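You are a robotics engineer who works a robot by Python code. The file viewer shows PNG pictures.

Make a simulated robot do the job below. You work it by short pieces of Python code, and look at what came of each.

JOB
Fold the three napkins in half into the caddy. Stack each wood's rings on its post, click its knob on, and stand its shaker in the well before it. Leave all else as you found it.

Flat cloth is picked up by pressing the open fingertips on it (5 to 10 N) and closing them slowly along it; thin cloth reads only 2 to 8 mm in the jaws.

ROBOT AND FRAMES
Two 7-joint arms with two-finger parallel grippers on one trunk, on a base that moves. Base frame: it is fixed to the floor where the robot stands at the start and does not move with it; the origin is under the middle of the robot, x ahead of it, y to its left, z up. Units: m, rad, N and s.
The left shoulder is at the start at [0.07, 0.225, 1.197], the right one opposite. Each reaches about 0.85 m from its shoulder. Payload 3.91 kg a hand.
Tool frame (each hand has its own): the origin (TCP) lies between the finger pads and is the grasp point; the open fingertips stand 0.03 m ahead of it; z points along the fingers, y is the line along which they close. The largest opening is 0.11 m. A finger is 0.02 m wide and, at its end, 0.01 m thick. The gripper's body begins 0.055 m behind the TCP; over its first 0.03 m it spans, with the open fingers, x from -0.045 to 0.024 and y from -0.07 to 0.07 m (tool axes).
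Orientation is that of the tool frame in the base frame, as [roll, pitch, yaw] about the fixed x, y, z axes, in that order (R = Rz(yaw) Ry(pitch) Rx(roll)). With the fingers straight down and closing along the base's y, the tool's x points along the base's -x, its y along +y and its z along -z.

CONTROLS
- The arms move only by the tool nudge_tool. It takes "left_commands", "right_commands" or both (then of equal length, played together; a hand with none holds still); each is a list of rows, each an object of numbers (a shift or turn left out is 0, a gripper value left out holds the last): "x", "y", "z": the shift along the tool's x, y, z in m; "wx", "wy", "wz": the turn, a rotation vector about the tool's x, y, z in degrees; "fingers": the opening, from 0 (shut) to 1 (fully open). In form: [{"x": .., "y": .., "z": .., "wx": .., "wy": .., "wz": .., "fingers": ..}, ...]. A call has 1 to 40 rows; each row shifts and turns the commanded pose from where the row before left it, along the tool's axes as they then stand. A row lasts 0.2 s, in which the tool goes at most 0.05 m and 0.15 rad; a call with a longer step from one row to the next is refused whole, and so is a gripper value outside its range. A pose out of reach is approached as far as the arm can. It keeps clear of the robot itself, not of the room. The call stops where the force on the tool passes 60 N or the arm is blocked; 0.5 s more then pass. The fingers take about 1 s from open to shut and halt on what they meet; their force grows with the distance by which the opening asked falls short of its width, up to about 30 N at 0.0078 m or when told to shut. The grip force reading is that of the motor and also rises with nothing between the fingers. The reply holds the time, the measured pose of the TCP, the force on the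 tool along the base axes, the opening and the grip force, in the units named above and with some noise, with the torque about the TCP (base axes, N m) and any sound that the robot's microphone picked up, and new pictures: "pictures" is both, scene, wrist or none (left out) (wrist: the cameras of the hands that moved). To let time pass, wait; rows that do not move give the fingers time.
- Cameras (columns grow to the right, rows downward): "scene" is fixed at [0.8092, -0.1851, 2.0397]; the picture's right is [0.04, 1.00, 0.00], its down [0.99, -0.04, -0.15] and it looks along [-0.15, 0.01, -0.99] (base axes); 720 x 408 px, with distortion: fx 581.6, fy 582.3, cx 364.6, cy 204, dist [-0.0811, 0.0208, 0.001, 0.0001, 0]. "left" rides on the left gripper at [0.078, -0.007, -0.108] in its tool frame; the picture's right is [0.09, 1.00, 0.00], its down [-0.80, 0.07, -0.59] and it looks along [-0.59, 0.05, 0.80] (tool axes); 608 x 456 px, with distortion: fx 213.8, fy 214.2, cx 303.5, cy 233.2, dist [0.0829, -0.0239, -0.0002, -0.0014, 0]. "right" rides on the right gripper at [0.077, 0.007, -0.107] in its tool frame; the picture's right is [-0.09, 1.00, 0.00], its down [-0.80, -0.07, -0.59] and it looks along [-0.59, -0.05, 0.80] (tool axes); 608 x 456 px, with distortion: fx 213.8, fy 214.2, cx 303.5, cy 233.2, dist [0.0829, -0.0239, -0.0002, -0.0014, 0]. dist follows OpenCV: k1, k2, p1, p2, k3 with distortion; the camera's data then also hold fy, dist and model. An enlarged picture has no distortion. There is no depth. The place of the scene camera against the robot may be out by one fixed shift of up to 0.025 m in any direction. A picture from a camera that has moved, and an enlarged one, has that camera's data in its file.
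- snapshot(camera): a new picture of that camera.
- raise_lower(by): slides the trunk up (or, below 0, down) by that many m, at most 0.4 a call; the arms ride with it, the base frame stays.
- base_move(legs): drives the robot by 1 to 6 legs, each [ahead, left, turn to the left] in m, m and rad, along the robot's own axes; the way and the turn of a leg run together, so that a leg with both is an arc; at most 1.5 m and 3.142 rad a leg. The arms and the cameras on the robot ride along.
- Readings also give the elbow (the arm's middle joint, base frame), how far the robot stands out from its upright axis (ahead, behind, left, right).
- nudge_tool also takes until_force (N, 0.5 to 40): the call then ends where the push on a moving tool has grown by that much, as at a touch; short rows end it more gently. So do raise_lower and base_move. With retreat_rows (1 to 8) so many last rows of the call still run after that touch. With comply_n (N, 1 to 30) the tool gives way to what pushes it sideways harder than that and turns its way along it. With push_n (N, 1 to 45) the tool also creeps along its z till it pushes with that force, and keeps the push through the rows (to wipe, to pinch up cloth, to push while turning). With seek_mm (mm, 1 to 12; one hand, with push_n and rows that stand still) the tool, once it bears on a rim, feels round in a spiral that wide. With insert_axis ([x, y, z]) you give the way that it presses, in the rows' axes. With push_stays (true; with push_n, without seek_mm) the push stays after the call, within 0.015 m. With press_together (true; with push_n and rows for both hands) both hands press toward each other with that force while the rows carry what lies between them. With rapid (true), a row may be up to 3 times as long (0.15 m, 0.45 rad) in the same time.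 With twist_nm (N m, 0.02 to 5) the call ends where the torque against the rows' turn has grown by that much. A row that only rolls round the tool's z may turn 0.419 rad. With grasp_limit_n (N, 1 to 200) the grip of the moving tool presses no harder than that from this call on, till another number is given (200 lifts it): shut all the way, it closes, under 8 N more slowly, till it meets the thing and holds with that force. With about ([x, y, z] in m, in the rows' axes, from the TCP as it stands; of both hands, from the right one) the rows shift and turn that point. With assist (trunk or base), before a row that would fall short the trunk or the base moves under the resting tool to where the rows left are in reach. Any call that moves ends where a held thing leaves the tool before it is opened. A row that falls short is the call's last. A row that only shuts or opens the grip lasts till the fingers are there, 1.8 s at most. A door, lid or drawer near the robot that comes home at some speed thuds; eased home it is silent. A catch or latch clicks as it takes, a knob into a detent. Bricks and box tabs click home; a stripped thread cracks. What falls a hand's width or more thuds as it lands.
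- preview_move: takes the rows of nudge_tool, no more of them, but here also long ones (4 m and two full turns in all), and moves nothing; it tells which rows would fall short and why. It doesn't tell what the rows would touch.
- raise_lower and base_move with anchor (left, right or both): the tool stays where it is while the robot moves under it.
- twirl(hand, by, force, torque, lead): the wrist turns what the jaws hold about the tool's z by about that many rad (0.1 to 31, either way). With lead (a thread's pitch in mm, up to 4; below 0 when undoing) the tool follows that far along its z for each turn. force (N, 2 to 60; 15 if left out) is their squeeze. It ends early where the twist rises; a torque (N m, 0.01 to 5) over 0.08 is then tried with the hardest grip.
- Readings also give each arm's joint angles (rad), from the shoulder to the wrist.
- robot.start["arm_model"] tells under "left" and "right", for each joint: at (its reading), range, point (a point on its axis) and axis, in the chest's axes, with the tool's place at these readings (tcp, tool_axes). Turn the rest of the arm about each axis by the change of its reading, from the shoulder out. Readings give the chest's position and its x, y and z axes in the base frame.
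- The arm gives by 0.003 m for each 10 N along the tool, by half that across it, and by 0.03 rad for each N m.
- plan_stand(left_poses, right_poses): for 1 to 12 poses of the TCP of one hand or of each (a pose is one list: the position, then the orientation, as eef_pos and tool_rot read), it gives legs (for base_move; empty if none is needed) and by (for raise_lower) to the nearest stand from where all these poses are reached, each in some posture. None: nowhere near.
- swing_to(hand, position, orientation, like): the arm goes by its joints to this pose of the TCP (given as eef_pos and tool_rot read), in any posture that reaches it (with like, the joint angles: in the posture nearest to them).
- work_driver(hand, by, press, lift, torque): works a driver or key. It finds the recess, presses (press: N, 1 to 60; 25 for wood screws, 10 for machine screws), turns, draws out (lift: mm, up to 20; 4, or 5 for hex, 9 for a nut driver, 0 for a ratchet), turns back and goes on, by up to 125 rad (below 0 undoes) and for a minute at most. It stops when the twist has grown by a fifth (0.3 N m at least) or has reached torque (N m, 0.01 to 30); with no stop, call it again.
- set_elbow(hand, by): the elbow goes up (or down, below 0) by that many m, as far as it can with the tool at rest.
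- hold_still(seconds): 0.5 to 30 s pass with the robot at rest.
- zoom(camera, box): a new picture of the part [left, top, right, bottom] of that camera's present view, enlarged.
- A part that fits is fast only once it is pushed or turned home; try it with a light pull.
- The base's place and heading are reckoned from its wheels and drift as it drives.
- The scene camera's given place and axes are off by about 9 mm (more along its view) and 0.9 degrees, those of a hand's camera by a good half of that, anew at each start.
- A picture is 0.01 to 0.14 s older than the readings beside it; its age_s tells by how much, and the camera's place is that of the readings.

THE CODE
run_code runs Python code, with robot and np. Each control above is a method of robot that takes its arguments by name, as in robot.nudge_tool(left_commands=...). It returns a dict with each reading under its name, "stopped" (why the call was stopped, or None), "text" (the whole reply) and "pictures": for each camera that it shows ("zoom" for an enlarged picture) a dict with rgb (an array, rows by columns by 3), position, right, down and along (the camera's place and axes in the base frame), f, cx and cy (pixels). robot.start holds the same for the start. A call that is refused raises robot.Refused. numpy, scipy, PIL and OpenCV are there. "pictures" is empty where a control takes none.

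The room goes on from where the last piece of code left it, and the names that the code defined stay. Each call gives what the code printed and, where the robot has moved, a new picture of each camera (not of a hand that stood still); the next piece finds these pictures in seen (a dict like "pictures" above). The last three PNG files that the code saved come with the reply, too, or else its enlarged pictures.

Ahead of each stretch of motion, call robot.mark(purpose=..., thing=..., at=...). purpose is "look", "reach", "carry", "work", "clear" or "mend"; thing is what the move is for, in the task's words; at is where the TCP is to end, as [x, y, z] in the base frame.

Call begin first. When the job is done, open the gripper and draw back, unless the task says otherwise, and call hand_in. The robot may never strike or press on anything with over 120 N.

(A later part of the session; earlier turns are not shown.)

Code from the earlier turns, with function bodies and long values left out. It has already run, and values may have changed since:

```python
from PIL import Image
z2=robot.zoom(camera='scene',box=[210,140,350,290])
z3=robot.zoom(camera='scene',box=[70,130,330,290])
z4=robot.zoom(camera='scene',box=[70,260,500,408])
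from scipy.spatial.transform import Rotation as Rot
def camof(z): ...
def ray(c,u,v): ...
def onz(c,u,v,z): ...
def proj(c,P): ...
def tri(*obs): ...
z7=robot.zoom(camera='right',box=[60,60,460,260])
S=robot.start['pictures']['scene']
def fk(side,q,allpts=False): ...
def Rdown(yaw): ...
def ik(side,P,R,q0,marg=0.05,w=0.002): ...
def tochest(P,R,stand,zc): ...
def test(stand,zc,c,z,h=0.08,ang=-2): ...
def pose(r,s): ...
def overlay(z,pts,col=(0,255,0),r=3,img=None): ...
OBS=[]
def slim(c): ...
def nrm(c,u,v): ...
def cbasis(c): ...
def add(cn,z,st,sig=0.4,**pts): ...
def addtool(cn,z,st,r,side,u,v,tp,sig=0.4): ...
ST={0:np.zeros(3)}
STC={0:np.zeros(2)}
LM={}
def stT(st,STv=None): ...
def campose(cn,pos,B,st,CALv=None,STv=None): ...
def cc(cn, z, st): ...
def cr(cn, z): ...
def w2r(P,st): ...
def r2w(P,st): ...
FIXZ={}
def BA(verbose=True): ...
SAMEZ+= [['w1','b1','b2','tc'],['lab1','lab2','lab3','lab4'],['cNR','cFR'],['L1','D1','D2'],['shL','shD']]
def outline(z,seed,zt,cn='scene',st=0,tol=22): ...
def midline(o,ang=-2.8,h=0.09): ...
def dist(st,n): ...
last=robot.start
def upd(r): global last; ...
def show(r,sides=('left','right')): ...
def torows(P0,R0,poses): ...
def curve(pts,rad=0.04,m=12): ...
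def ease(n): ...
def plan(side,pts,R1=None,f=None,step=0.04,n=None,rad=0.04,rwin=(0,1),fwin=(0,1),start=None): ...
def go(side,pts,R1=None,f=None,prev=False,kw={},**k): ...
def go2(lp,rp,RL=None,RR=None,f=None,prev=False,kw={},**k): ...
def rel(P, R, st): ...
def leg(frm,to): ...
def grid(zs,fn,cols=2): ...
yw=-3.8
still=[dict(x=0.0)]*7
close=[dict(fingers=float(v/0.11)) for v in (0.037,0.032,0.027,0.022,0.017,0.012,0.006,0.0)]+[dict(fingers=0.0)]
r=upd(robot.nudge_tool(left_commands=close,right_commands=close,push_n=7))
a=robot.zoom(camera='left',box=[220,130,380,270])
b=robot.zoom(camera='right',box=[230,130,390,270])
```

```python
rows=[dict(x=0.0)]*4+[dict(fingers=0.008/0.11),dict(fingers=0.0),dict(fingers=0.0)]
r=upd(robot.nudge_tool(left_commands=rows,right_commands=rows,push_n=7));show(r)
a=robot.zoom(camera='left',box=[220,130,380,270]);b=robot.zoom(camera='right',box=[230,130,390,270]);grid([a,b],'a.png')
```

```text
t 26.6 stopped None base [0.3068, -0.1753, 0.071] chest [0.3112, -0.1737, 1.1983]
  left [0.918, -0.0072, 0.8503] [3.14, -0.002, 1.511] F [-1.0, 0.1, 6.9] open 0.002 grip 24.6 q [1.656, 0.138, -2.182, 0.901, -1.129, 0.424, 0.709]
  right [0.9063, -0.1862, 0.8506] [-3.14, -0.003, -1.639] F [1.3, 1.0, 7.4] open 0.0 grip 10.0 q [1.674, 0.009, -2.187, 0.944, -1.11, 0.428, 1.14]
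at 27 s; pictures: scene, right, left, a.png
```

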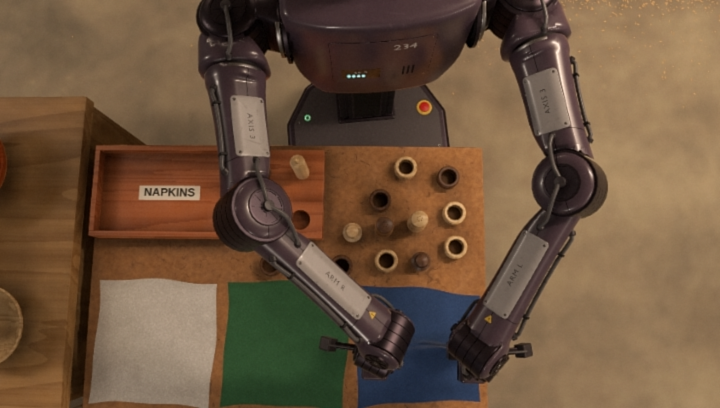

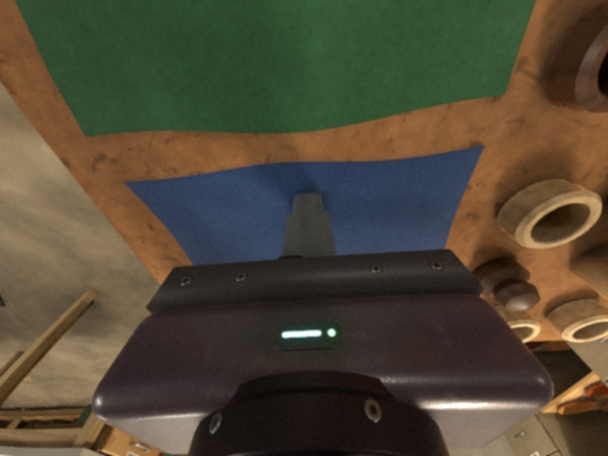

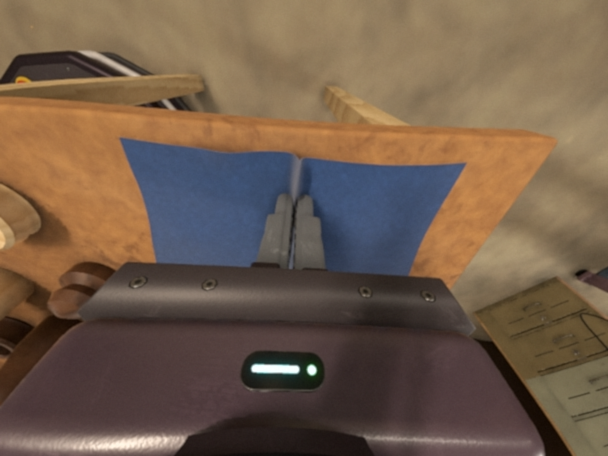

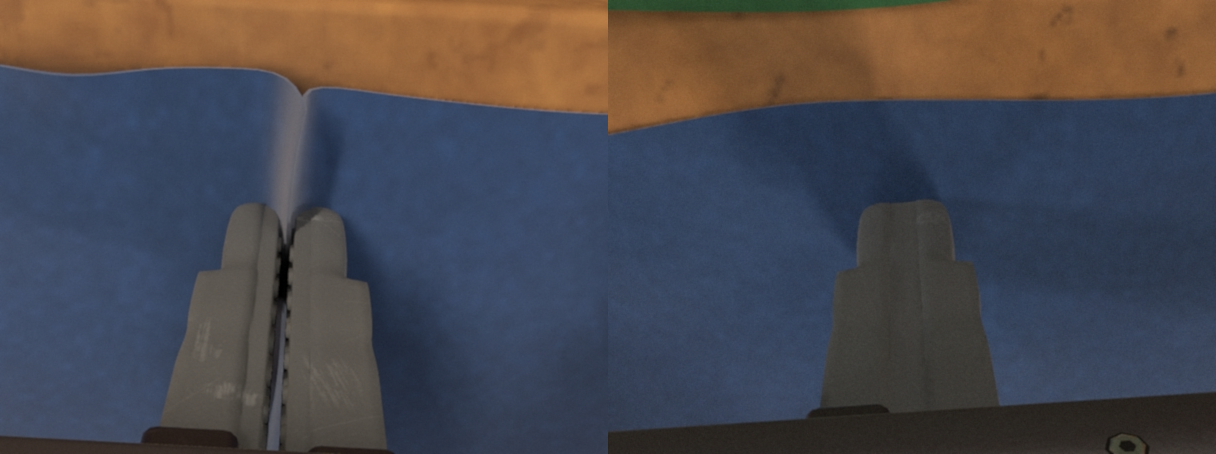

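```python
robot.mark(purpose='mend',thing='blue napkin',at=[0.906,-0.187,0.875])
r=go2([[0.918,-0.007,0.877]],[[0.906,-0.187,0.877]],n=4,kw={}) if False else None
L=plan('left',[[0.918,-0.007,0.877]],n=4);Rr=plan('right',[[0.906,-0.187,0.877]],f=0.056,n=4,fwin=(0.4,1))
r=upd(robot.nudge_tool(left_commands=L,right_commands=Rr));show(r)
a=robot.zoom(camera='left',box=[170,110,430,290]);b=robot.zoom(camera='right',box=[180,110,440,290]);grid([a,b],'a.png')
```

```text
t 27.8 stopped None base [0.3068, -0.1753, 0.071] chest [0.3134, -0.1736, 1.1982]
  left [0.9187, -0.0065, 0.8732] [-3.14, -0.002, 1.512] F [-1.4, -1.9, -1.9] open 0.002 grip 23.8 q [1.705, 0.157, -2.161, 0.939, -1.169, 0.431, 0.707]
  right [0.9058, -0.1869, 0.8737] [3.14, -0.005, -1.639] F [0.8, 0.4, -1.4] open 0.056 grip 0.0 q [1.723, 0.031, -2.159, 0.991, -1.148, 0.435, 1.141]
at 28 s; pictures: scene, right, left, a.png
```

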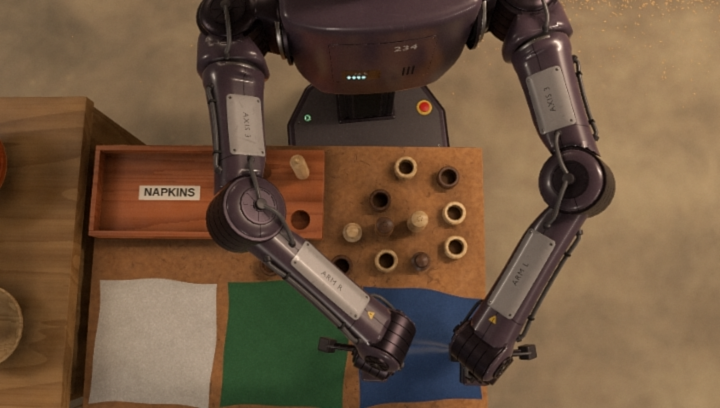

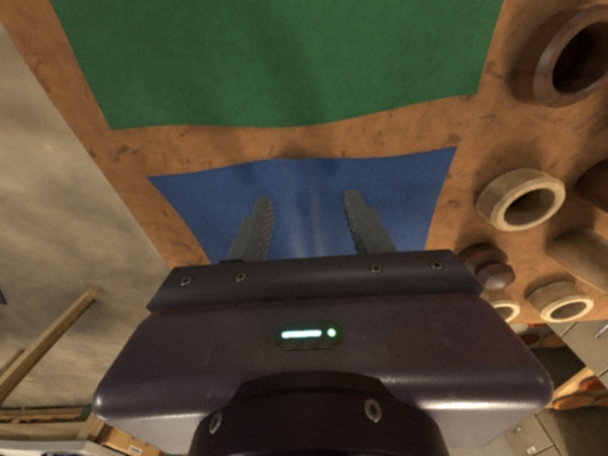

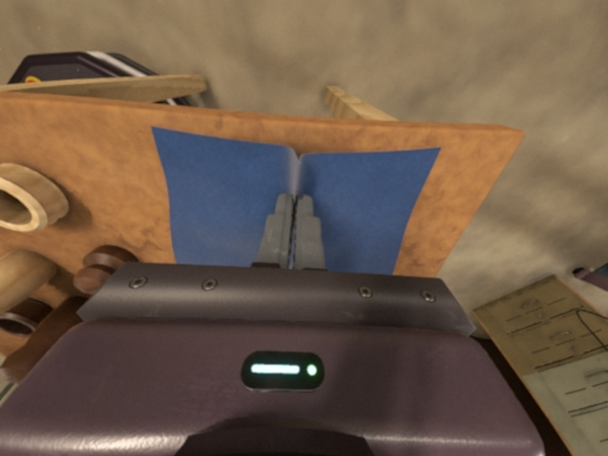

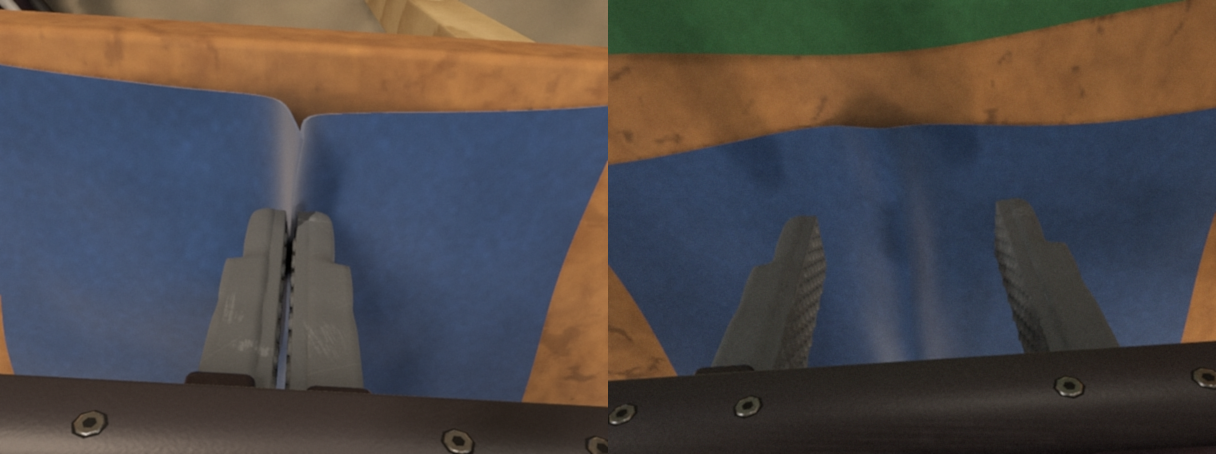

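```python
FIXZ.update(b1=0.820,b2=0.820)
zz=robot.zoom(camera='right',box=[130,110,480,290])
c=cr('right',seen['right'])
pa,pb=onz(c,457,147,0.82),onz(c,147,177,0.82);print(pa,pb,(pa+pb)/2,np.linalg.norm(pa-pb))
c=cr('left',seen['left'])
pa2,pb2=onz(c,152,127,0.82),onz(c,441,148,0.82);print(pa2,pb2,(pa2+pb2)/2,np.linalg.norm(pa2-pb2))
print('orig',w2r((LM['b1']+LM['b4'])/2,1),w2r((LM['b2']+LM['b3'])/2,1))
dx=((pa+pb)/2)[0]-w2r((LM['b1']+LM['b4'])/2,1)[0];print(dx)
xr=0.906+float(np.clip(dx,-0.005,0.005))
robot.mark(purpose='mend',thing='blue napkin',at=[xr,-0.185,0.851])
r=go('right',[[xr,-0.185,0.856]],f=0.044,n=3)
rows=[dict(x=0.0)]*5+[dict(fingers=float(v/0.11)) for v in (0.036,0.028,0.02,0.01,0.0)]
r=upd(robot.nudge_tool(right_commands=rows,push_n=6));show(r)
```

```text
[ 0.7907 -0.2048  0.82  ] [ 1.0325 -0.2191  0.82  ] [ 0.9116 -0.2119  0.82  ] 0.2421841051989698
[0.8242 0.0363 0.82  ] [1.0213 0.0276 0.82  ] [0.9228 0.0319 0.82  ] 0.19737946485618266
orig [ 0.9087 -0.2225  0.8193] [0.9219 0.0236 0.8192]
0.002927606639032354
t 28.8 stopped None base [0.3068, -0.1753, 0.071] chest [0.3135, -0.1735, 1.1983]
  right [0.9092, -0.1846, 0.8561] [3.138, -0.005, -1.637] F [0.8, 0.7, 0.8] open 0.044 grip 0.0 q [1.681, 0.002, -2.178, 0.93, -1.129, 0.436, 1.126]
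t 37.2 stopped None base [0.3068, -0.1753, 0.071] chest [0.3127, -0.1735, 1.1983]
  left [0.9183, -0.0072, 0.8732] [-3.14, -0.002, 1.512] F [-1.8, -1.2, -1.3] open 0.002 grip 23.9 q [1.703, 0.155, -2.161, 0.935, -1.169, 0.431, 0.707]
  right [0.9097, -0.1845, 0.8507] [3.14, -0.005, -1.639] F [-0.2, 0.2, 7.3] open 0.002 grip 15.6 q [1.665, -0.003, -2.178, 0.913, -1.126, 0.429, 1.119]
at 37 s; pictures: scene, right, 050_zoom.png
```

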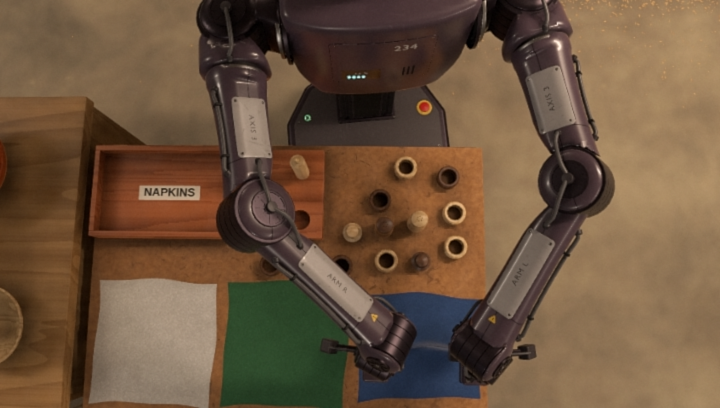

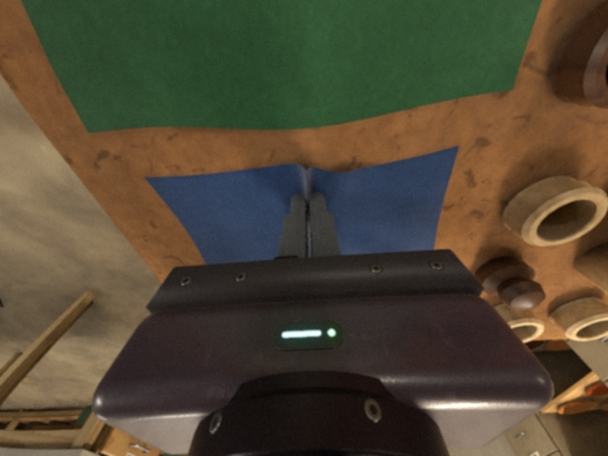

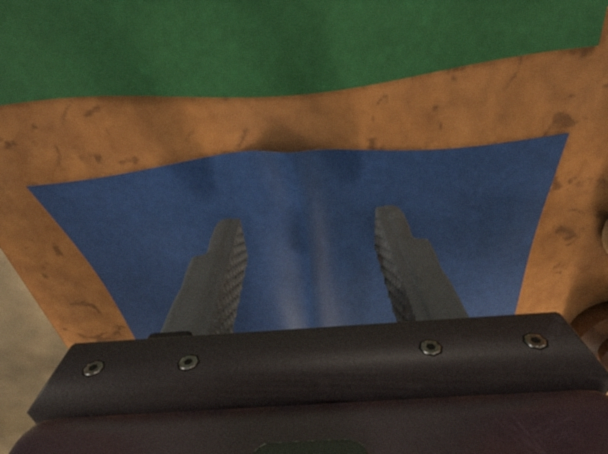

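```python
robot.mark(purpose='carry',thing='blue napkin',at=[0.875,-0.095,1.02])
lp=[[0.917,-0.005,0.96],[0.88,-0.003,1.02]];rp=[[0.907,-0.186,0.96],[0.869,-0.185,1.02]]
go2(lp,rp,step=0.02,prev=True)
r=go2(lp,rp,step=0.02)
a=robot.zoom(camera='left',box=[170,70,430,280]);b=robot.zoom(camera='right',box=[180,70,440,280]);grid([a,b],'a.png')
```

```text
every row is in reach
t 39.9 stopped None base [0.3068, -0.1753, 0.071] chest [0.3128, -0.1736, 1.1991]
  left [0.8798, -0.0029, 1.0204] [-3.14, 0.002, 1.51] F [-0.6, -4.0, -1.7] open 0.002 grip 24.0 q [2.073, 0.281, -2.166, 1.276, -1.288, 0.585, 0.806]
  right [0.8677, -0.1858, 1.0175] [3.14, -0.003, -1.637] F [0.9, 3.8, 0.1] open 0.002 grip 15.0 q [2.066, 0.127, -2.108, 1.29, -1.262, 0.597, 1.255]
at 40 s; pictures: scene, right, left, a.png
```

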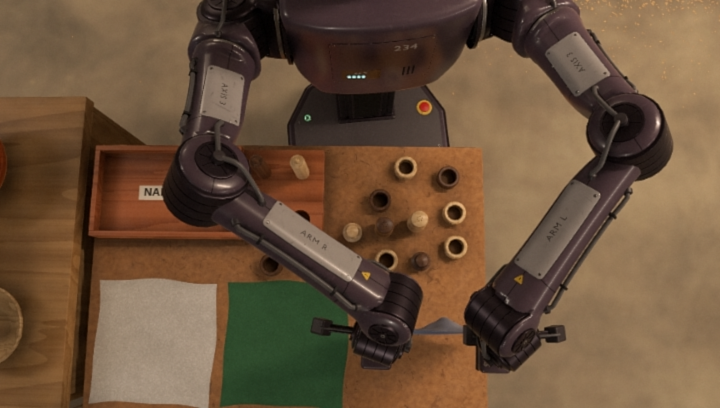

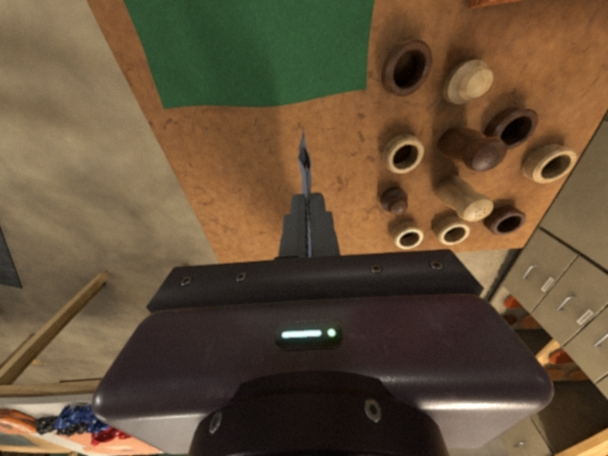

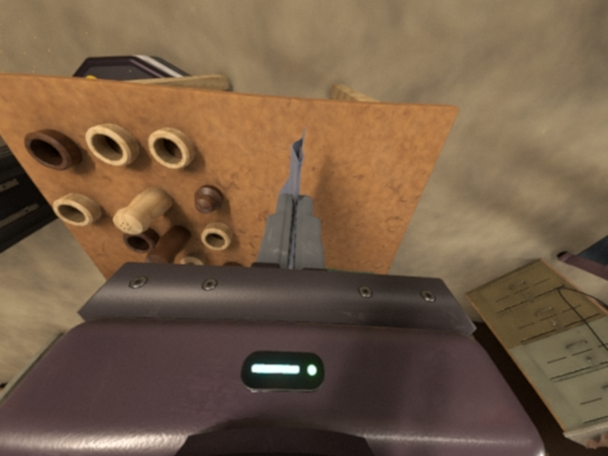

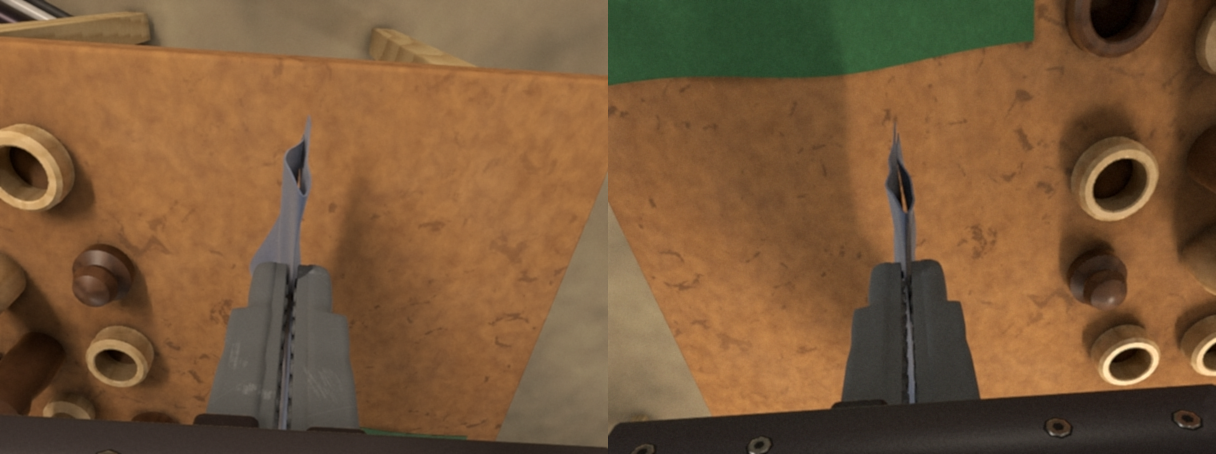

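```python
c7=cc('right',z7,0);print('stool',onz(c7,325,183,0),onz(c7,325,190,0),'cab',onz(c7,184,141,0),onz(cc('scene',S,0),87,98,0.82))
standA=(0.272,-0.505,-0.155);M=(0.228,-0.37,-0.05)
b=np.array(last['robot x, y, heading'])
robot.mark(purpose='carry',thing='blue napkin',at=[0.84,-0.6,1.02])
r=upd(robot.base_move(legs=[leg(b,M),leg(np.array(M),standA)]));show(r)
```

```text
stool [ 0.5451 -0.3864  0.    ] [ 0.5666 -0.3899  0.    ] cab [ 0.3863 -0.8013  0.    ] [ 0.3658 -0.807   0.82  ]
t 43.3 stopped None base [0.2718, -0.5061, -0.155] chest [0.2763, -0.5081, 1.1991]
  left [0.8669, -0.4661, 1.0195] [-3.138, -0.002, 1.288] F [-3.3, -2.8, -0.8] open 0.002 grip 23.6 q [2.072, 0.279, -2.168, 1.274, -1.288, 0.583, 0.806]
  right [0.8153, -0.6418, 1.0171] [3.138, -0.004, -1.859] F [2.3, 3.6, 0.0] open 0.002 grip 15.1 q [2.066, 0.126, -2.11, 1.286, -1.264, 0.597, 1.253]
at 43 s; pictures: scene, right, left
```

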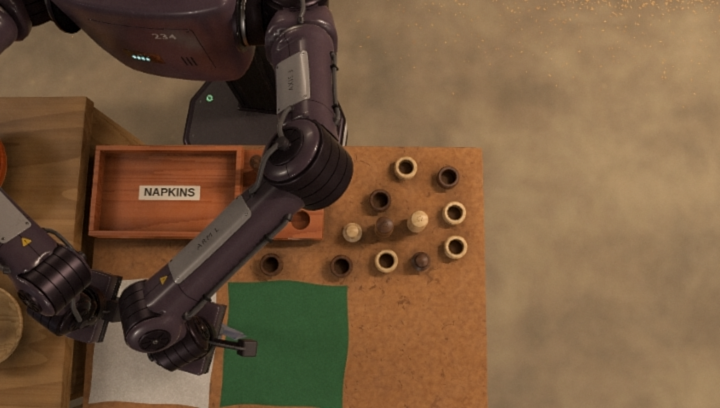

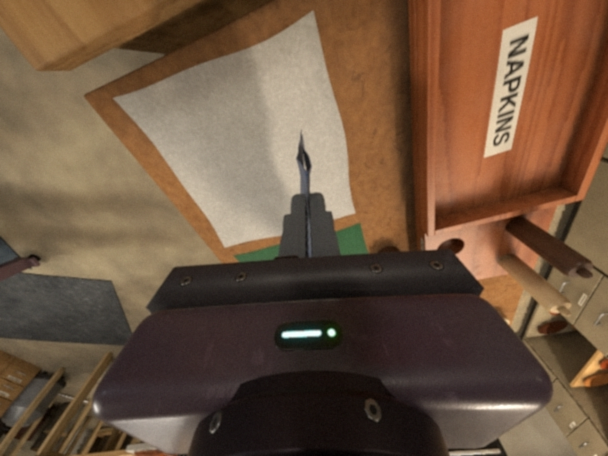

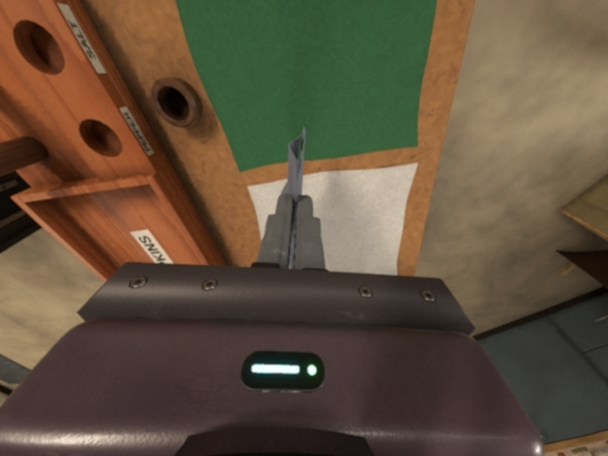

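```python
r6=last
wa=robot.zoom(camera='right',box=[70,0,400,260])
wb=robot.zoom(camera='right',box=[380,0,608,200])
wc=robot.zoom(camera='right',box=[400,170,608,326])
wd=robot.zoom(camera='left',box=[0,0,300,250])
we=robot.zoom(camera='left',box=[210,80,460,268])
wf=robot.zoom(camera='left',box=[0,110,200,270])
grid([wa,wb,wc,wd],'a.png');grid([we,wf],'b.png')
```

```text
at 44 s; pictures: a.png, b.png
```

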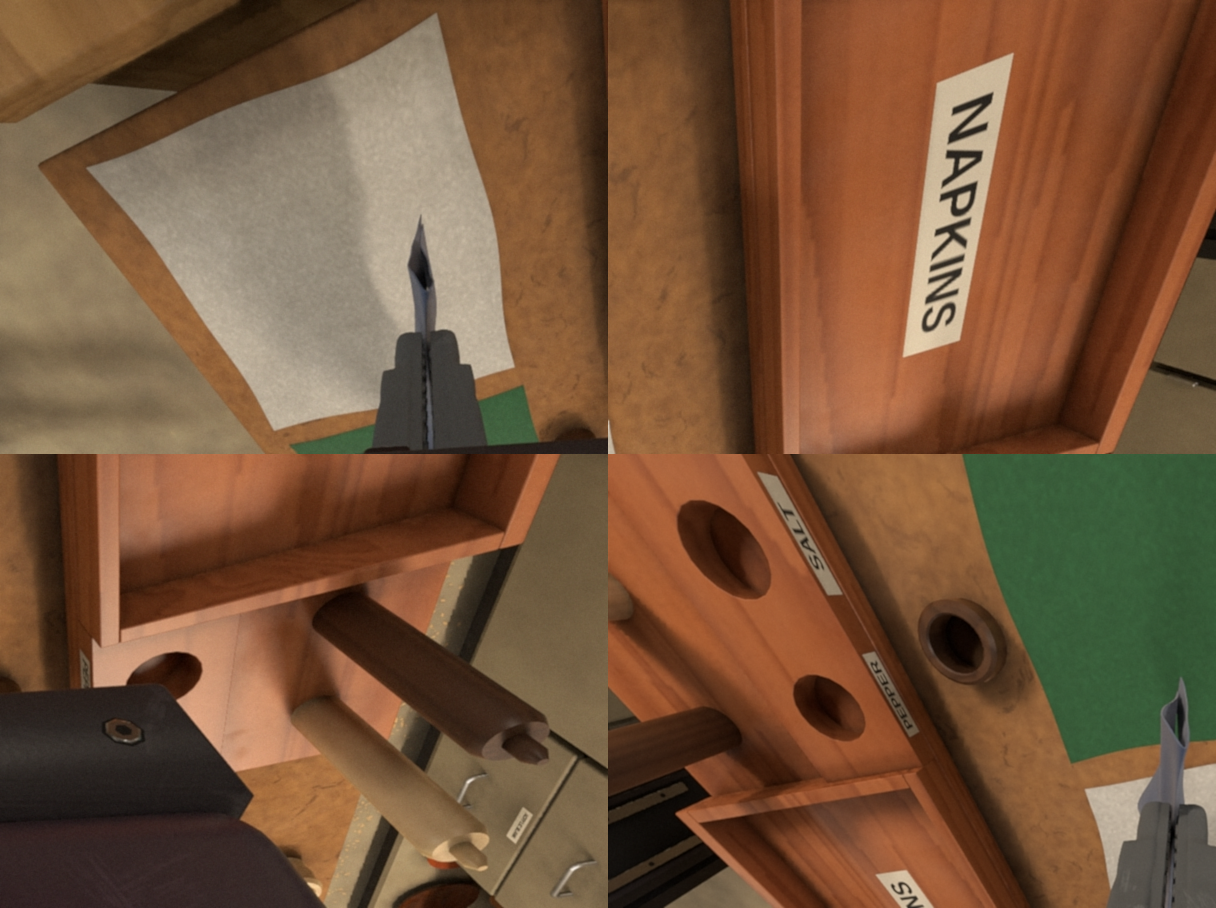

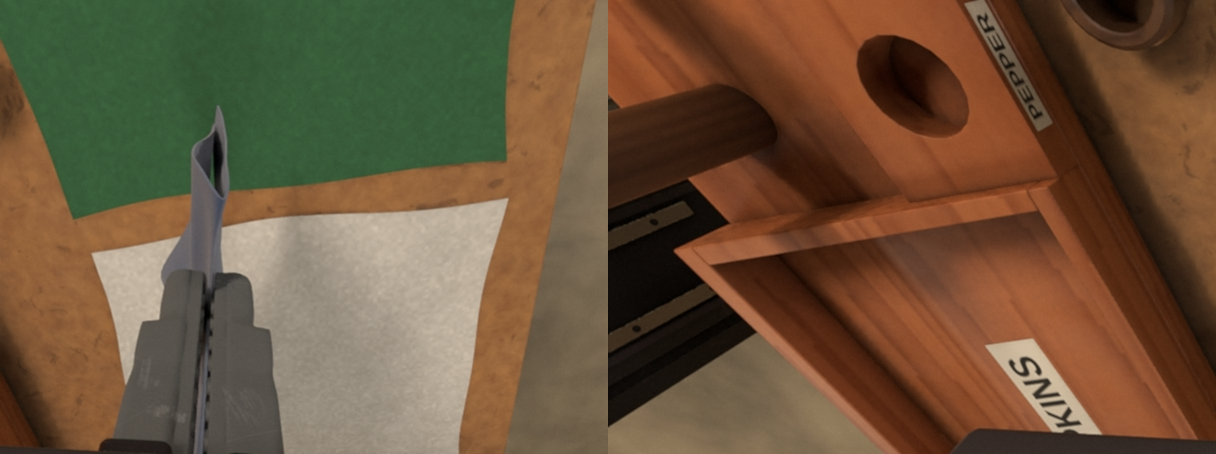

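```python
ST[2]=ST[1].copy();STC[2]=np.array(last['robot x, y, heading'][:2])
add('right',wa,2,w1=(437,13),w2=(515,367),w3=(274,431),w4=(87,168),g1=(523,385))
add('right',wb,2,lab1=(406,52),lab2=(352,340),lab3=(295,358),lab4=(329,83))
add('right',wc,2,0.6,cIFL=(120,174),cINL=(503,80),cNL=(523,89),pD=(544,302),pL=(481,408))
add('left',we,2,g1=(74,220),g4=(506,162),w2=(91,253),w3=(508,198))
add('left',wf,2,lab2=(377,345),lab3=(425,338),cNL=(66,249),cINL=(102,264),cIFL=(421,189))
add('left',wd,2,0.8,wL=(116,95),wD=(221,253),D4=(346,189))
add('scene',z2,0,0.5,wD=(309,217),wL=(416,218),D4=(334,341),pD=(293,56),pL=(407,58))
add('scene',z3,0,cINL=(459,56),cIFL=(451,262),cNL=(472,46))
add('scene',z4,0,w2=(252,185),w3=(237,393),w4=(33,387),g1=(271,182),g4=(256,389))
SAMEZ[0]+=['w2','w3','w4','g1','g4'];SAMEZ[2]+=['cIFL','cINL','cNL'];SAMEZ[3]+=['D4'];SAMEZ+=[['wL','wD'],['pL','pD']]
OBS[:]=[o for o in OBS if not(o[0]=='right' and o[5]=='shD' and o[3]==1)]
BA()
c3=cc('scene',z3,0);zr=LM['cNL'][2]
rim=[w2r(onz(c3,u,v,zr),2) for u,v in [(106,52),(459,56),(451,262),(88,258)]];print(rim,np.mean(rim,0))
```

```text
rms 0.8500973420848624 fw 0.009291551689208255
  big ('left', 2, 'cIFL') [1.3 7. ]
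  big ('scene', 0, 'cIFL') [ 3.7 -0.6]
  big ('tool', 12) [-2.2 -3. ]
scene [-0.0198  0.0027  0.0101  0.0036  0.0011 -0.0188]
left [ 0.0081 -0.0009  0.0015 -0.0036 -0.0075  0.0059]
right [-0.0033  0.0022 -0.0115 -0.0024 -0.0004  0.0007]
{0: array([0., 0., 0.]), 1: array([-0.0019, -0.0004,  0.0074]), 2: array([0.0017, 0.0012, 0.0064])}
D1 [ 0.5653 -0.0191  0.8412]
D2 [ 0.6105 -0.1645  0.841 ]
D3 [ 0.7459 -0.2466  0.841 ]
D4 [ 0.7398 -0.3906  0.8411]
L1 [ 0.5428 -0.1087  0.8411]
L2 [ 0.6411 -0.0106  0.8411]
L3 [ 0.7116 -0.0116  0.8411]
L4 [ 0.7377 -0.1546  0.8408]
b1 [ 0.7825 -0.2114  0.8197]
b2 [0.7934 0.0349 0.8196]
b3 [1.0432 0.0204 0.8195]
b4 [ 1.0311 -0.226   0.8198]
cFR [ 0.675  -0.7614  0.8666]
cIFL [ 0.6752 -0.4589  0.8665]
cINL [ 0.5077 -0.4576  0.867 ]
cNL [ 0.4983 -0.4478  0.867 ]
cNR [ 0.4881 -0.7546  0.8669]
cbN [ 0.5006 -0.2783  0.8299]
g1 [ 0.7741 -0.4834  0.8198]
g2 [ 0.786  -0.2337  0.8198]
g3 [ 1.035  -0.2491  0.8198]
g4 [ 1.0232 -0.498   0.8198]
lab1 [ 0.5699 -0.6682  0.84  ]
lab2 [ 0.5742 -0.5396  0.8401]
lab3 [ 0.6041 -0.5403  0.8401]
lab4 [ 0.5999 -0.6689  0.8401]
pD [ 0.5469 -0.4042  0.9483]
pL [ 0.5502 -0.3247  0.9482]
shD [ 0.6707 -0.1581  0.8968]
shL [ 0.6604 -0.0892  0.8966]
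tc [0.4988 0.0582 0.8197]
w1 [ 0.7652 -0.7527  0.8198]
w2 [ 0.7769 -0.5061  0.8199]
w3 [ 1.0272 -0.5202  0.8197]
w4 [ 1.0149 -0.7676  0.8198]
wD [ 0.6488 -0.4075  0.8559]
wL [ 0.6513 -0.3276  0.8559]
[array([ 0.4945, -0.7475,  0.867 ]), array([ 0.5057, -0.4604,  0.867 ]), array([ 0.6743, -0.4656,  0.867 ]), array([ 0.663 , -0.7543,  0.867 ])] [ 0.5844 -0.6069  0.867 ]
at 44 s; pictures: none, as the robot has not moved
```

```python
def pair(x,z,yc=-0.612,h=0.09,ang=-2.2,x0=0.5844):
    a=np.radians(ang);ex=np.array([np.cos(a),np.sin(a),0]);ey=np.array([-np.sin(a),np.cos(a),0])
    c=np.array([x0,yc,z])+ex*(x-x0);return c+h*ey,c-h*ey
def lean(R,deg,ang=-2.2):  # fingers point toward +x by deg
    a=np.radians(ang);ey=np.array([-np.sin(a),np.cos(a),0]);return Rot.from_rotvec(-ey*np.radians(deg)).as_matrix()@R
print(lean(Rdown(87.8),10)[:,2])
prof=[(0.74,1.02),(0.68,1.012),(0.652,0.974),(0.543,0.88)]
lp=[pair(*p)[0] for p in prof];rp=[pair(*p)[1] for p in prof]
for d in (0,10,20):
    print(d);go2(lp,rp,lean(Rdown(87.8),d),lean(Rdown(267.8),d),step=0.02,prev=True)
```

```text
[ 0.1735 -0.0067 -0.9848]
0
every row is in reach
10
every row is in reach
20
right hand would fall short: row 20, 21 (row 20: joint 4, 5 at its end (1 is at the shoulder); short by 0.011 m and 0.017 rad; the last pose is in reach with the trunk moved by 0.05 m; with assist the robot looks for a place from which the rows are in reach)
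at 44 s; pictures: scene
```

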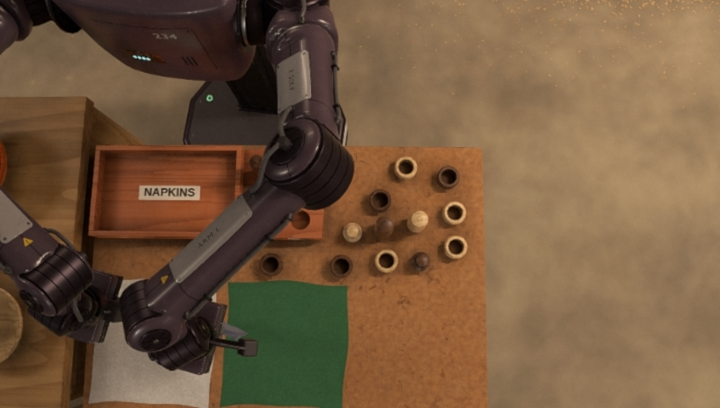

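```python
def gopair(pts,ang,h,ln=0,f=None,step=0.02,win=(0,1),rad=0.04,fwin=0,prev=False,kw={},n=None):
    (PL,RL0),(PR,RR0)=pose(last,'left'),pose(last,'right')
    c0=(PL+PR)/2;d0=(PL-PR)/2;a0=np.arctan2(-d0[0],d0[1]);h0=np.hypot(d0[0],d0[1])
    C,s=curve([c0]+list(pts),rad);a1=np.radians(ang)
    R1={'left':lean(Rdown(90+ang),ln,ang),'right':lean(Rdown(270+ang),ln,ang)}
    if n is None:
        n=2
        while np.diff(np.r_[0,ease(n)]).max()*s[-1]>step:n+=1
    out={}
    for side,sg,P0,R0 in (('left',1,PL,RL0),('right',-1,PR,RR0)):
        rv=Rot.from_matrix(R0.T@R1[side]).as_rotvec();ps=[]
        for t in ease(n):
            c=np.array([np.interp(t*s[-1],s,C[:,k]) for k in range(3)]);w=np.clip((t-win[0])/(win[1]-win[0]),0,1)
            a=a0+(a1-a0)*w;hh=h0+(h-h0)*w
            ps.append((c+sg*np.array([-np.sin(a)*hh,np.cos(a)*hh,d0[2]*(1-w)]),R0@Rot.from_rotvec(rv*w).as_matrix(),None if f is None or t<fwin else f/0.11))
        out[side+'_commands']=torows(P0,R0,ps)
    if prev: print(robot.preview_move(**out)['text']);return
    r=upd(robot.nudge_tool(**out,**kw));show(r);return r
def cen(x,z,yc=-0.612): return sum(pair(x,z,yc))/2
robot.mark(purpose='carry',thing='blue napkin',at=cen(0.652,0.985).tolist())
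r=gopair([cen(0.73,1.02),cen(0.665,1.012),cen(0.65,0.985)],-2.2,0.0895,10,win=(0,0.6),step=0.022)
a=robot.zoom(camera='left',box=[150,70,430,280]);b=robot.zoom(camera='right',box=[180,70,460,280]);grid([a,b],'a.png')
```

```text
t 47.5 stopped None base [0.2719, -0.5061, -0.155] chest [0.274, -0.5074, 1.1993]
  left [0.6535, -0.5242, 0.9854] [2.967, 0.002, 1.529] F [-1.2, -1.2, -1.4] open 0.002 grip 23.4 q [2.105, 0.346, -1.904, 2.15, -1.232, 0.173, 1.888]
  right [0.6472, -0.7027, 0.9856] [-2.967, 0.004, -1.613] F [0.7, 1.6, 0.9] open 0.002 grip 15.0 q [2.208, 0.688, -2.084, 2.25, -1.168, 0.147, 1.391]
at 48 s; pictures: scene, right, left, a.png
```

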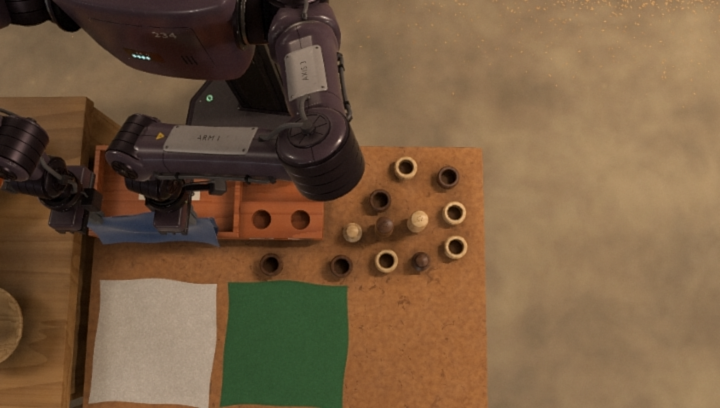

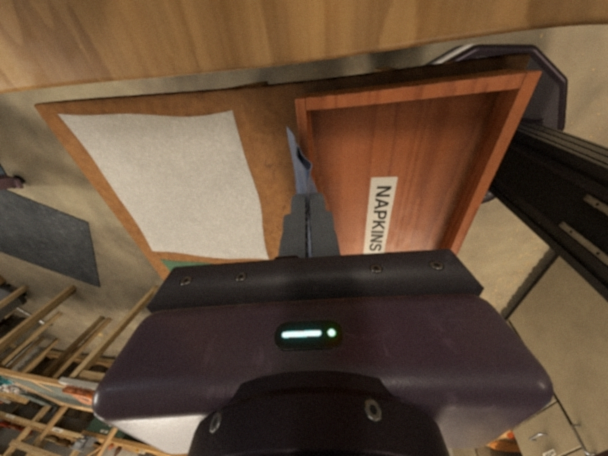

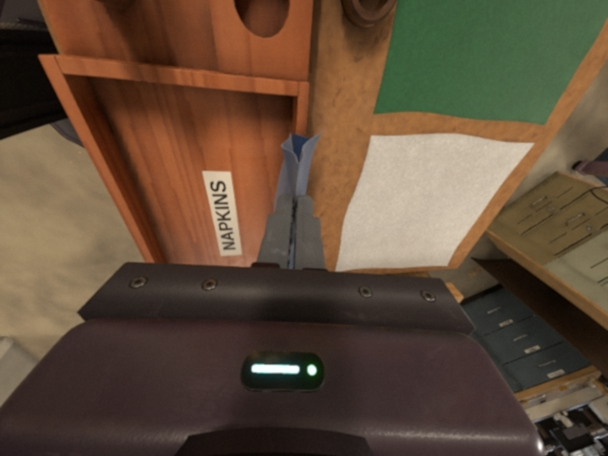

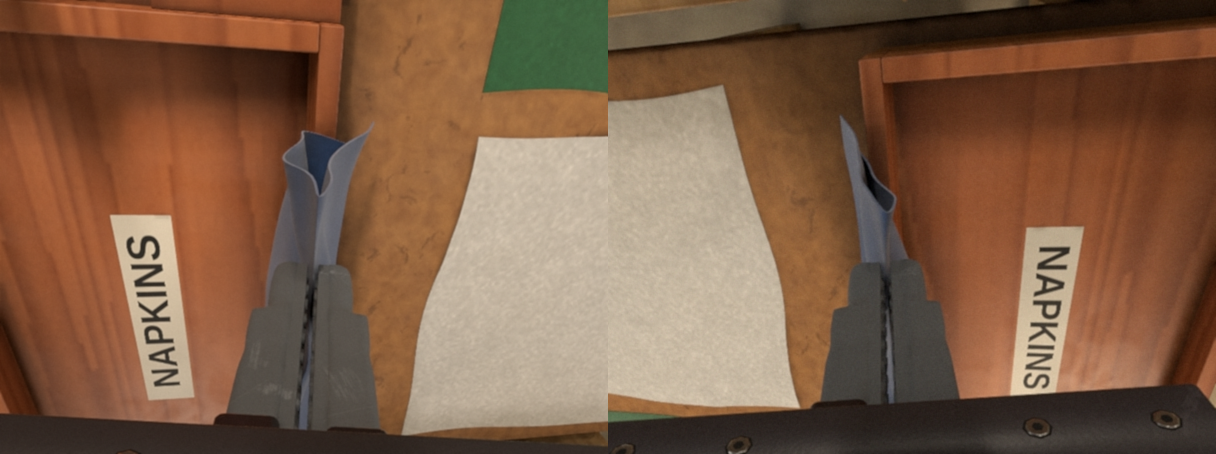

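```python
zz=robot.zoom(camera='scene',box=[70,170,250,275])
c=cc('scene',zz,0)
cl=cr('left',a);crr=cr('right',b)
print(tri((cr('left',seen['left']),319,134),(cc('scene',seen['scene'],0),219,247)))
print(tri((cr('right',seen['right']),287,126),(cc('scene',seen['scene'],0),103,245)))
```

```text
(array([ 0.7024, -0.5005,  0.8399]), array([0.0031, 0.0031]))
(array([ 0.6923, -0.7401,  0.8405]), array([0.0018, 0.0018]))
at 48 s; pictures: 075_zoom.png
```

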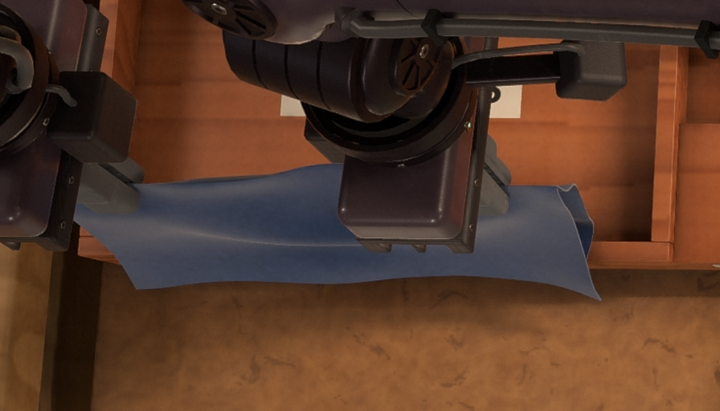

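```python
robot.mark(purpose='work',thing='blue napkin',at=cen(0.565,0.925).tolist())
r=gopair([cen(0.61,0.968),cen(0.562,0.922)],-2.2,0.0905,10,step=0.012)
a=robot.zoom(camera='left',box=[200,70,480,280]);b=robot.zoom(camera='right',box=[130,70,410,280]);grid([a,b],'a.png')
zz=robot.zoom(camera='scene',box=[70,140,260,260]);Image.fromarray(camof(zz)['rgb']).save('b.png')
```

```text
t 50.4 stopped None base [0.2719, -0.5061, -0.155] chest [0.2736, -0.5078, 1.1992]
  left [0.5662, -0.5215, 0.9215] [2.967, 0.0, 1.538] F [-1.2, -0.5, 0.3] open 0.002 grip 23.7 q [1.979, 0.18, -1.93, 2.328, -1.203, -0.035, 2.218]
  right [0.5584, -0.7027, 0.9215] [-2.969, -0.003, -1.604] F [1.5, 2.1, 0.4] open 0.002 grip 15.1 q [2.054, 0.738, -2.133, 2.513, -1.162, -0.141, 1.56]
at 50 s; pictures: scene, right, left, a.png, b.png
```

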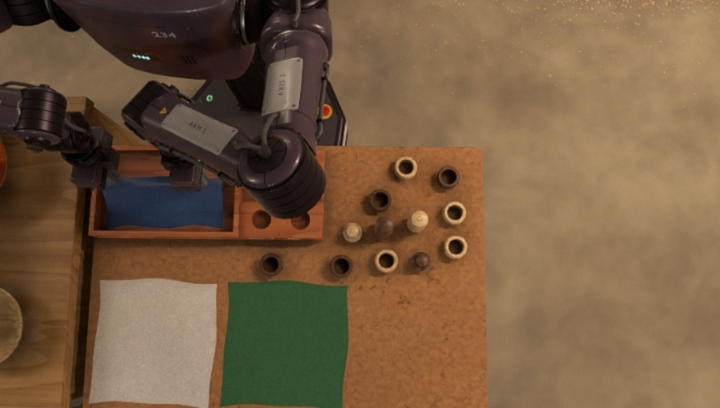

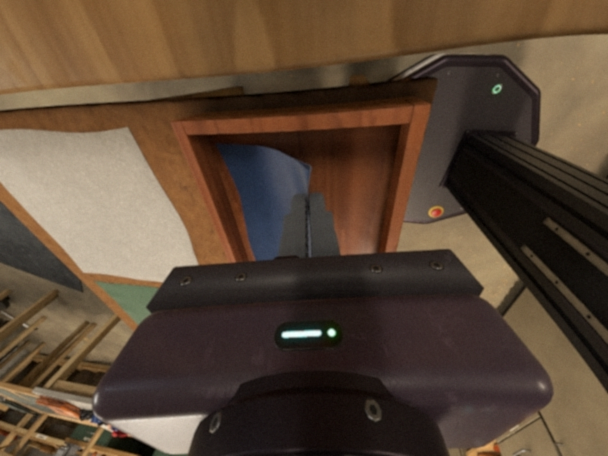

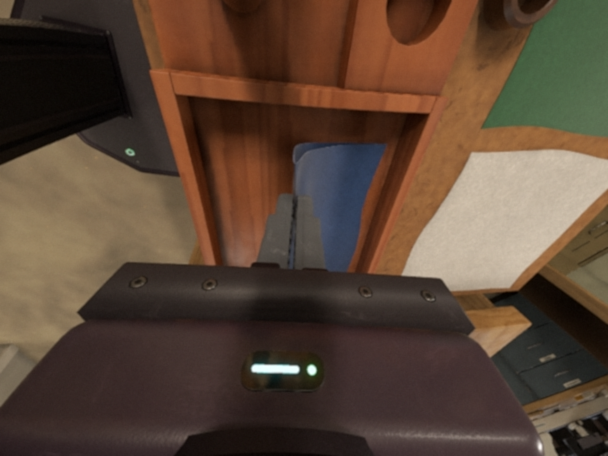

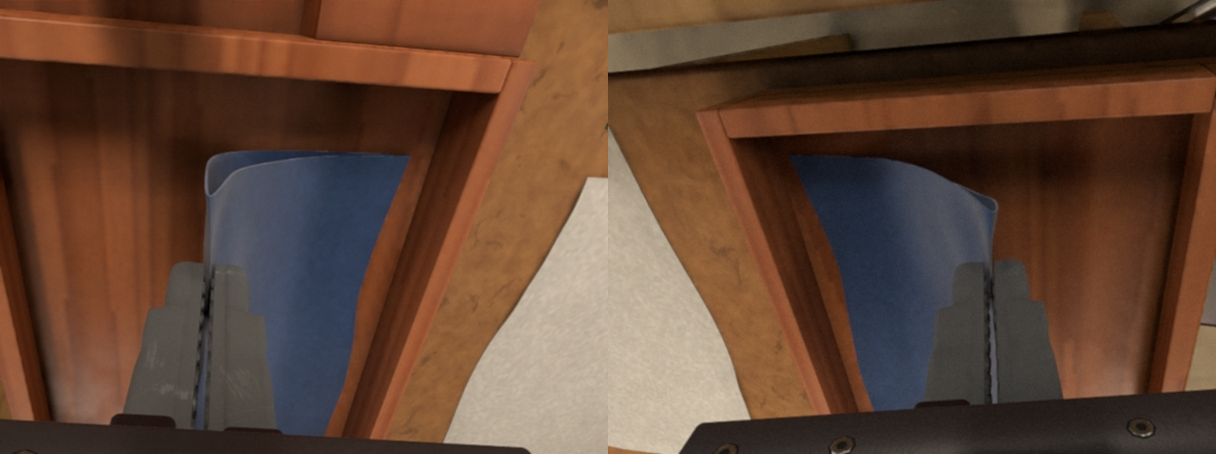

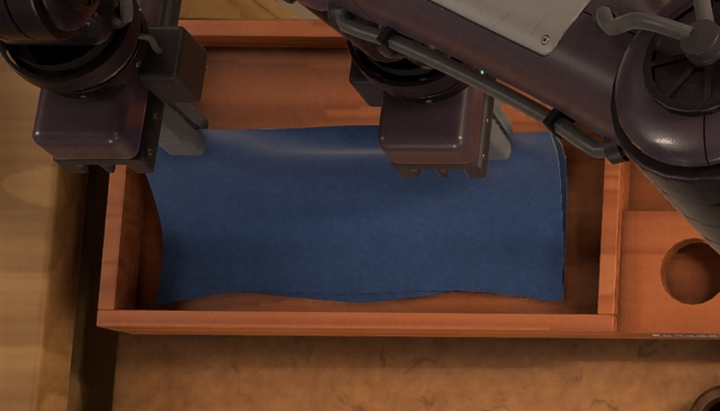

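```python
print(onz(cr('left',a),409,156,0.841),onz(cr('right',b),789-608,156,0.841))
gopair([cen(0.538,0.879)],-2.2,0.0905,10,step=0.011,prev=True)
robot.mark(purpose='work',thing='blue napkin',at=cen(0.538,0.879).tolist())
r=gopair([cen(0.538,0.879)],-2.2,0.0905,10,step=0.011)
a=robot.zoom(camera='left',box=[200,70,480,280]);b=robot.zoom(camera='right',box=[130,70,410,280]);grid([a,b],'a.png')
```

```text
[ 0.6608 -0.4942  0.841 ] [ 0.6556 -0.7409  0.841 ]
every row is in reach
t 52.2 stopped None base [0.2719, -0.5061, -0.155] chest [0.2736, -0.5077, 1.1989]
  left [0.5412, -0.5199, 0.8795] [2.967, 0.0, 1.538] F [-1.3, -0.6, 0.5] open 0.002 grip 23.9 q [1.876, 0.08, -2.011, 2.321, -1.18, -0.178, 2.297]
  right [0.5346, -0.7002, 0.8793] [-2.967, -0.003, -1.604] F [1.8, 1.7, -0.1] open 0.002 grip 15.4 q [1.848, 0.731, -2.14, 2.513, -1.18, -0.353, 1.567]
at 52 s; pictures: scene, right, left, a.png
```

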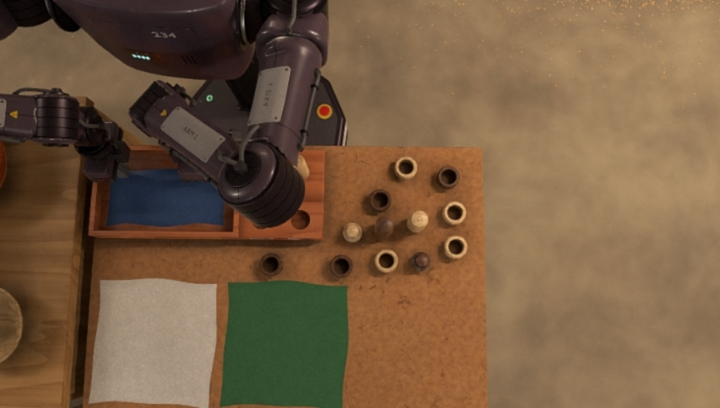

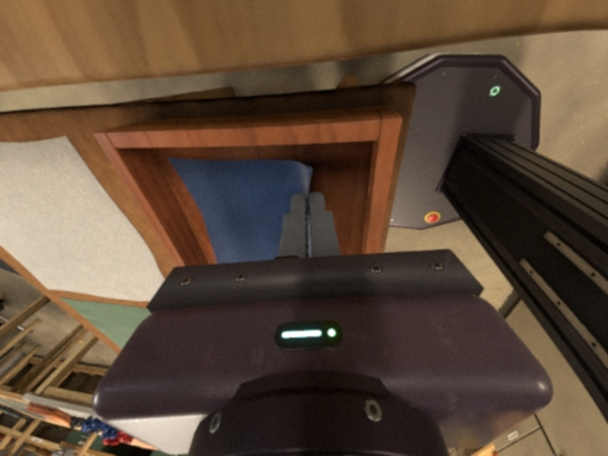

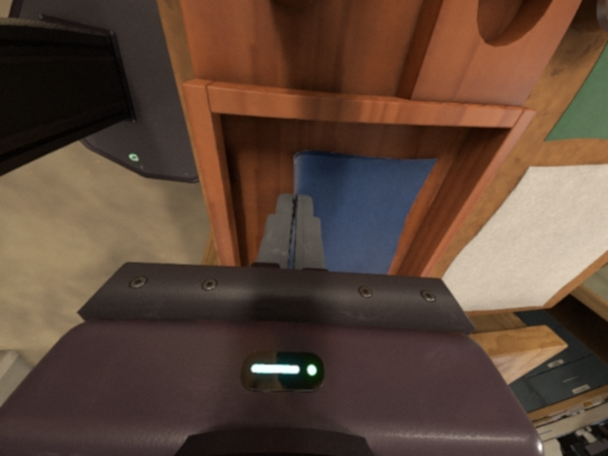

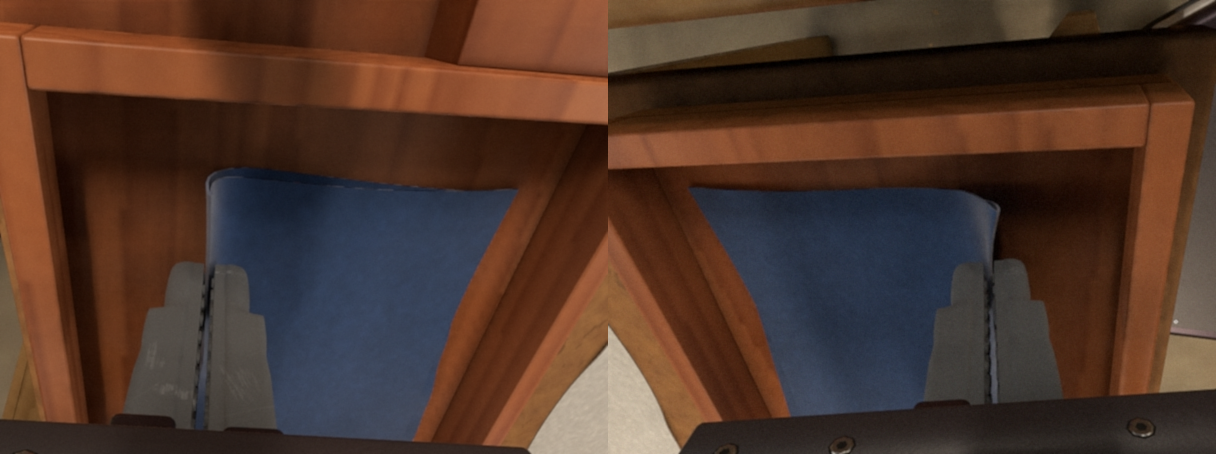

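```python
def pinchpts(seed,tol,st,h=0.09):
    o,ct=outline(z4,np.array(seed),0.82,tol=tol);c,m=midline(o)
    pl,pr=w2r([*m[h][0],0.82],st),w2r([*m[-h][0],0.82],st)
    cen_=(pl+pr)/2-[0.001,0,0];d=pl-pr
    return cen_,np.degrees(np.arctan2(-d[0],d[1]))
cw,aw=pinchpts([.9,-.64,.82],24,2);print(cw,aw, w2r((LM['w1']+LM['w4'])/2,2),w2r((LM['w2']+LM['w3'])/2,2))
robot.mark(purpose='clear',thing='blue napkin',at=cen(0.536,0.95).tolist())
op=[dict(fingers=0.024/0.11)]
r=upd(robot.nudge_tool(left_commands=op,right_commands=op))
a=robot.zoom(camera='left',box=[200,70,480,280]);b=robot.zoom(camera='right',box=[130,70,410,280]);grid([a,b],'a.png')
show(r)
```

```text
[ 0.89   -0.6401  0.82  ] -3.8080173488935563 [ 0.8867 -0.7654  0.8198] [ 0.9003 -0.5185  0.8198]
t 53.2 stopped None base [0.2719, -0.5061, -0.155] chest [0.2735, -0.5077, 1.1989]
  left [0.541, -0.5196, 0.8789] [2.969, 0.0, 1.529] F [-0.7, -1.1, 1.3] open 0.024 grip 0.1 q [1.874, 0.08, -2.012, 2.321, -1.176, -0.18, 2.286]
  right [0.534, -0.7001, 0.879] [-2.96, -0.002, -1.604] F [1.8, 1.7, 0.0] open 0.024 grip 0.0 q [1.847, 0.731, -2.143, 2.519, -1.178, -0.367, 1.571]
at 53 s; pictures: scene, right, left, a.png
```

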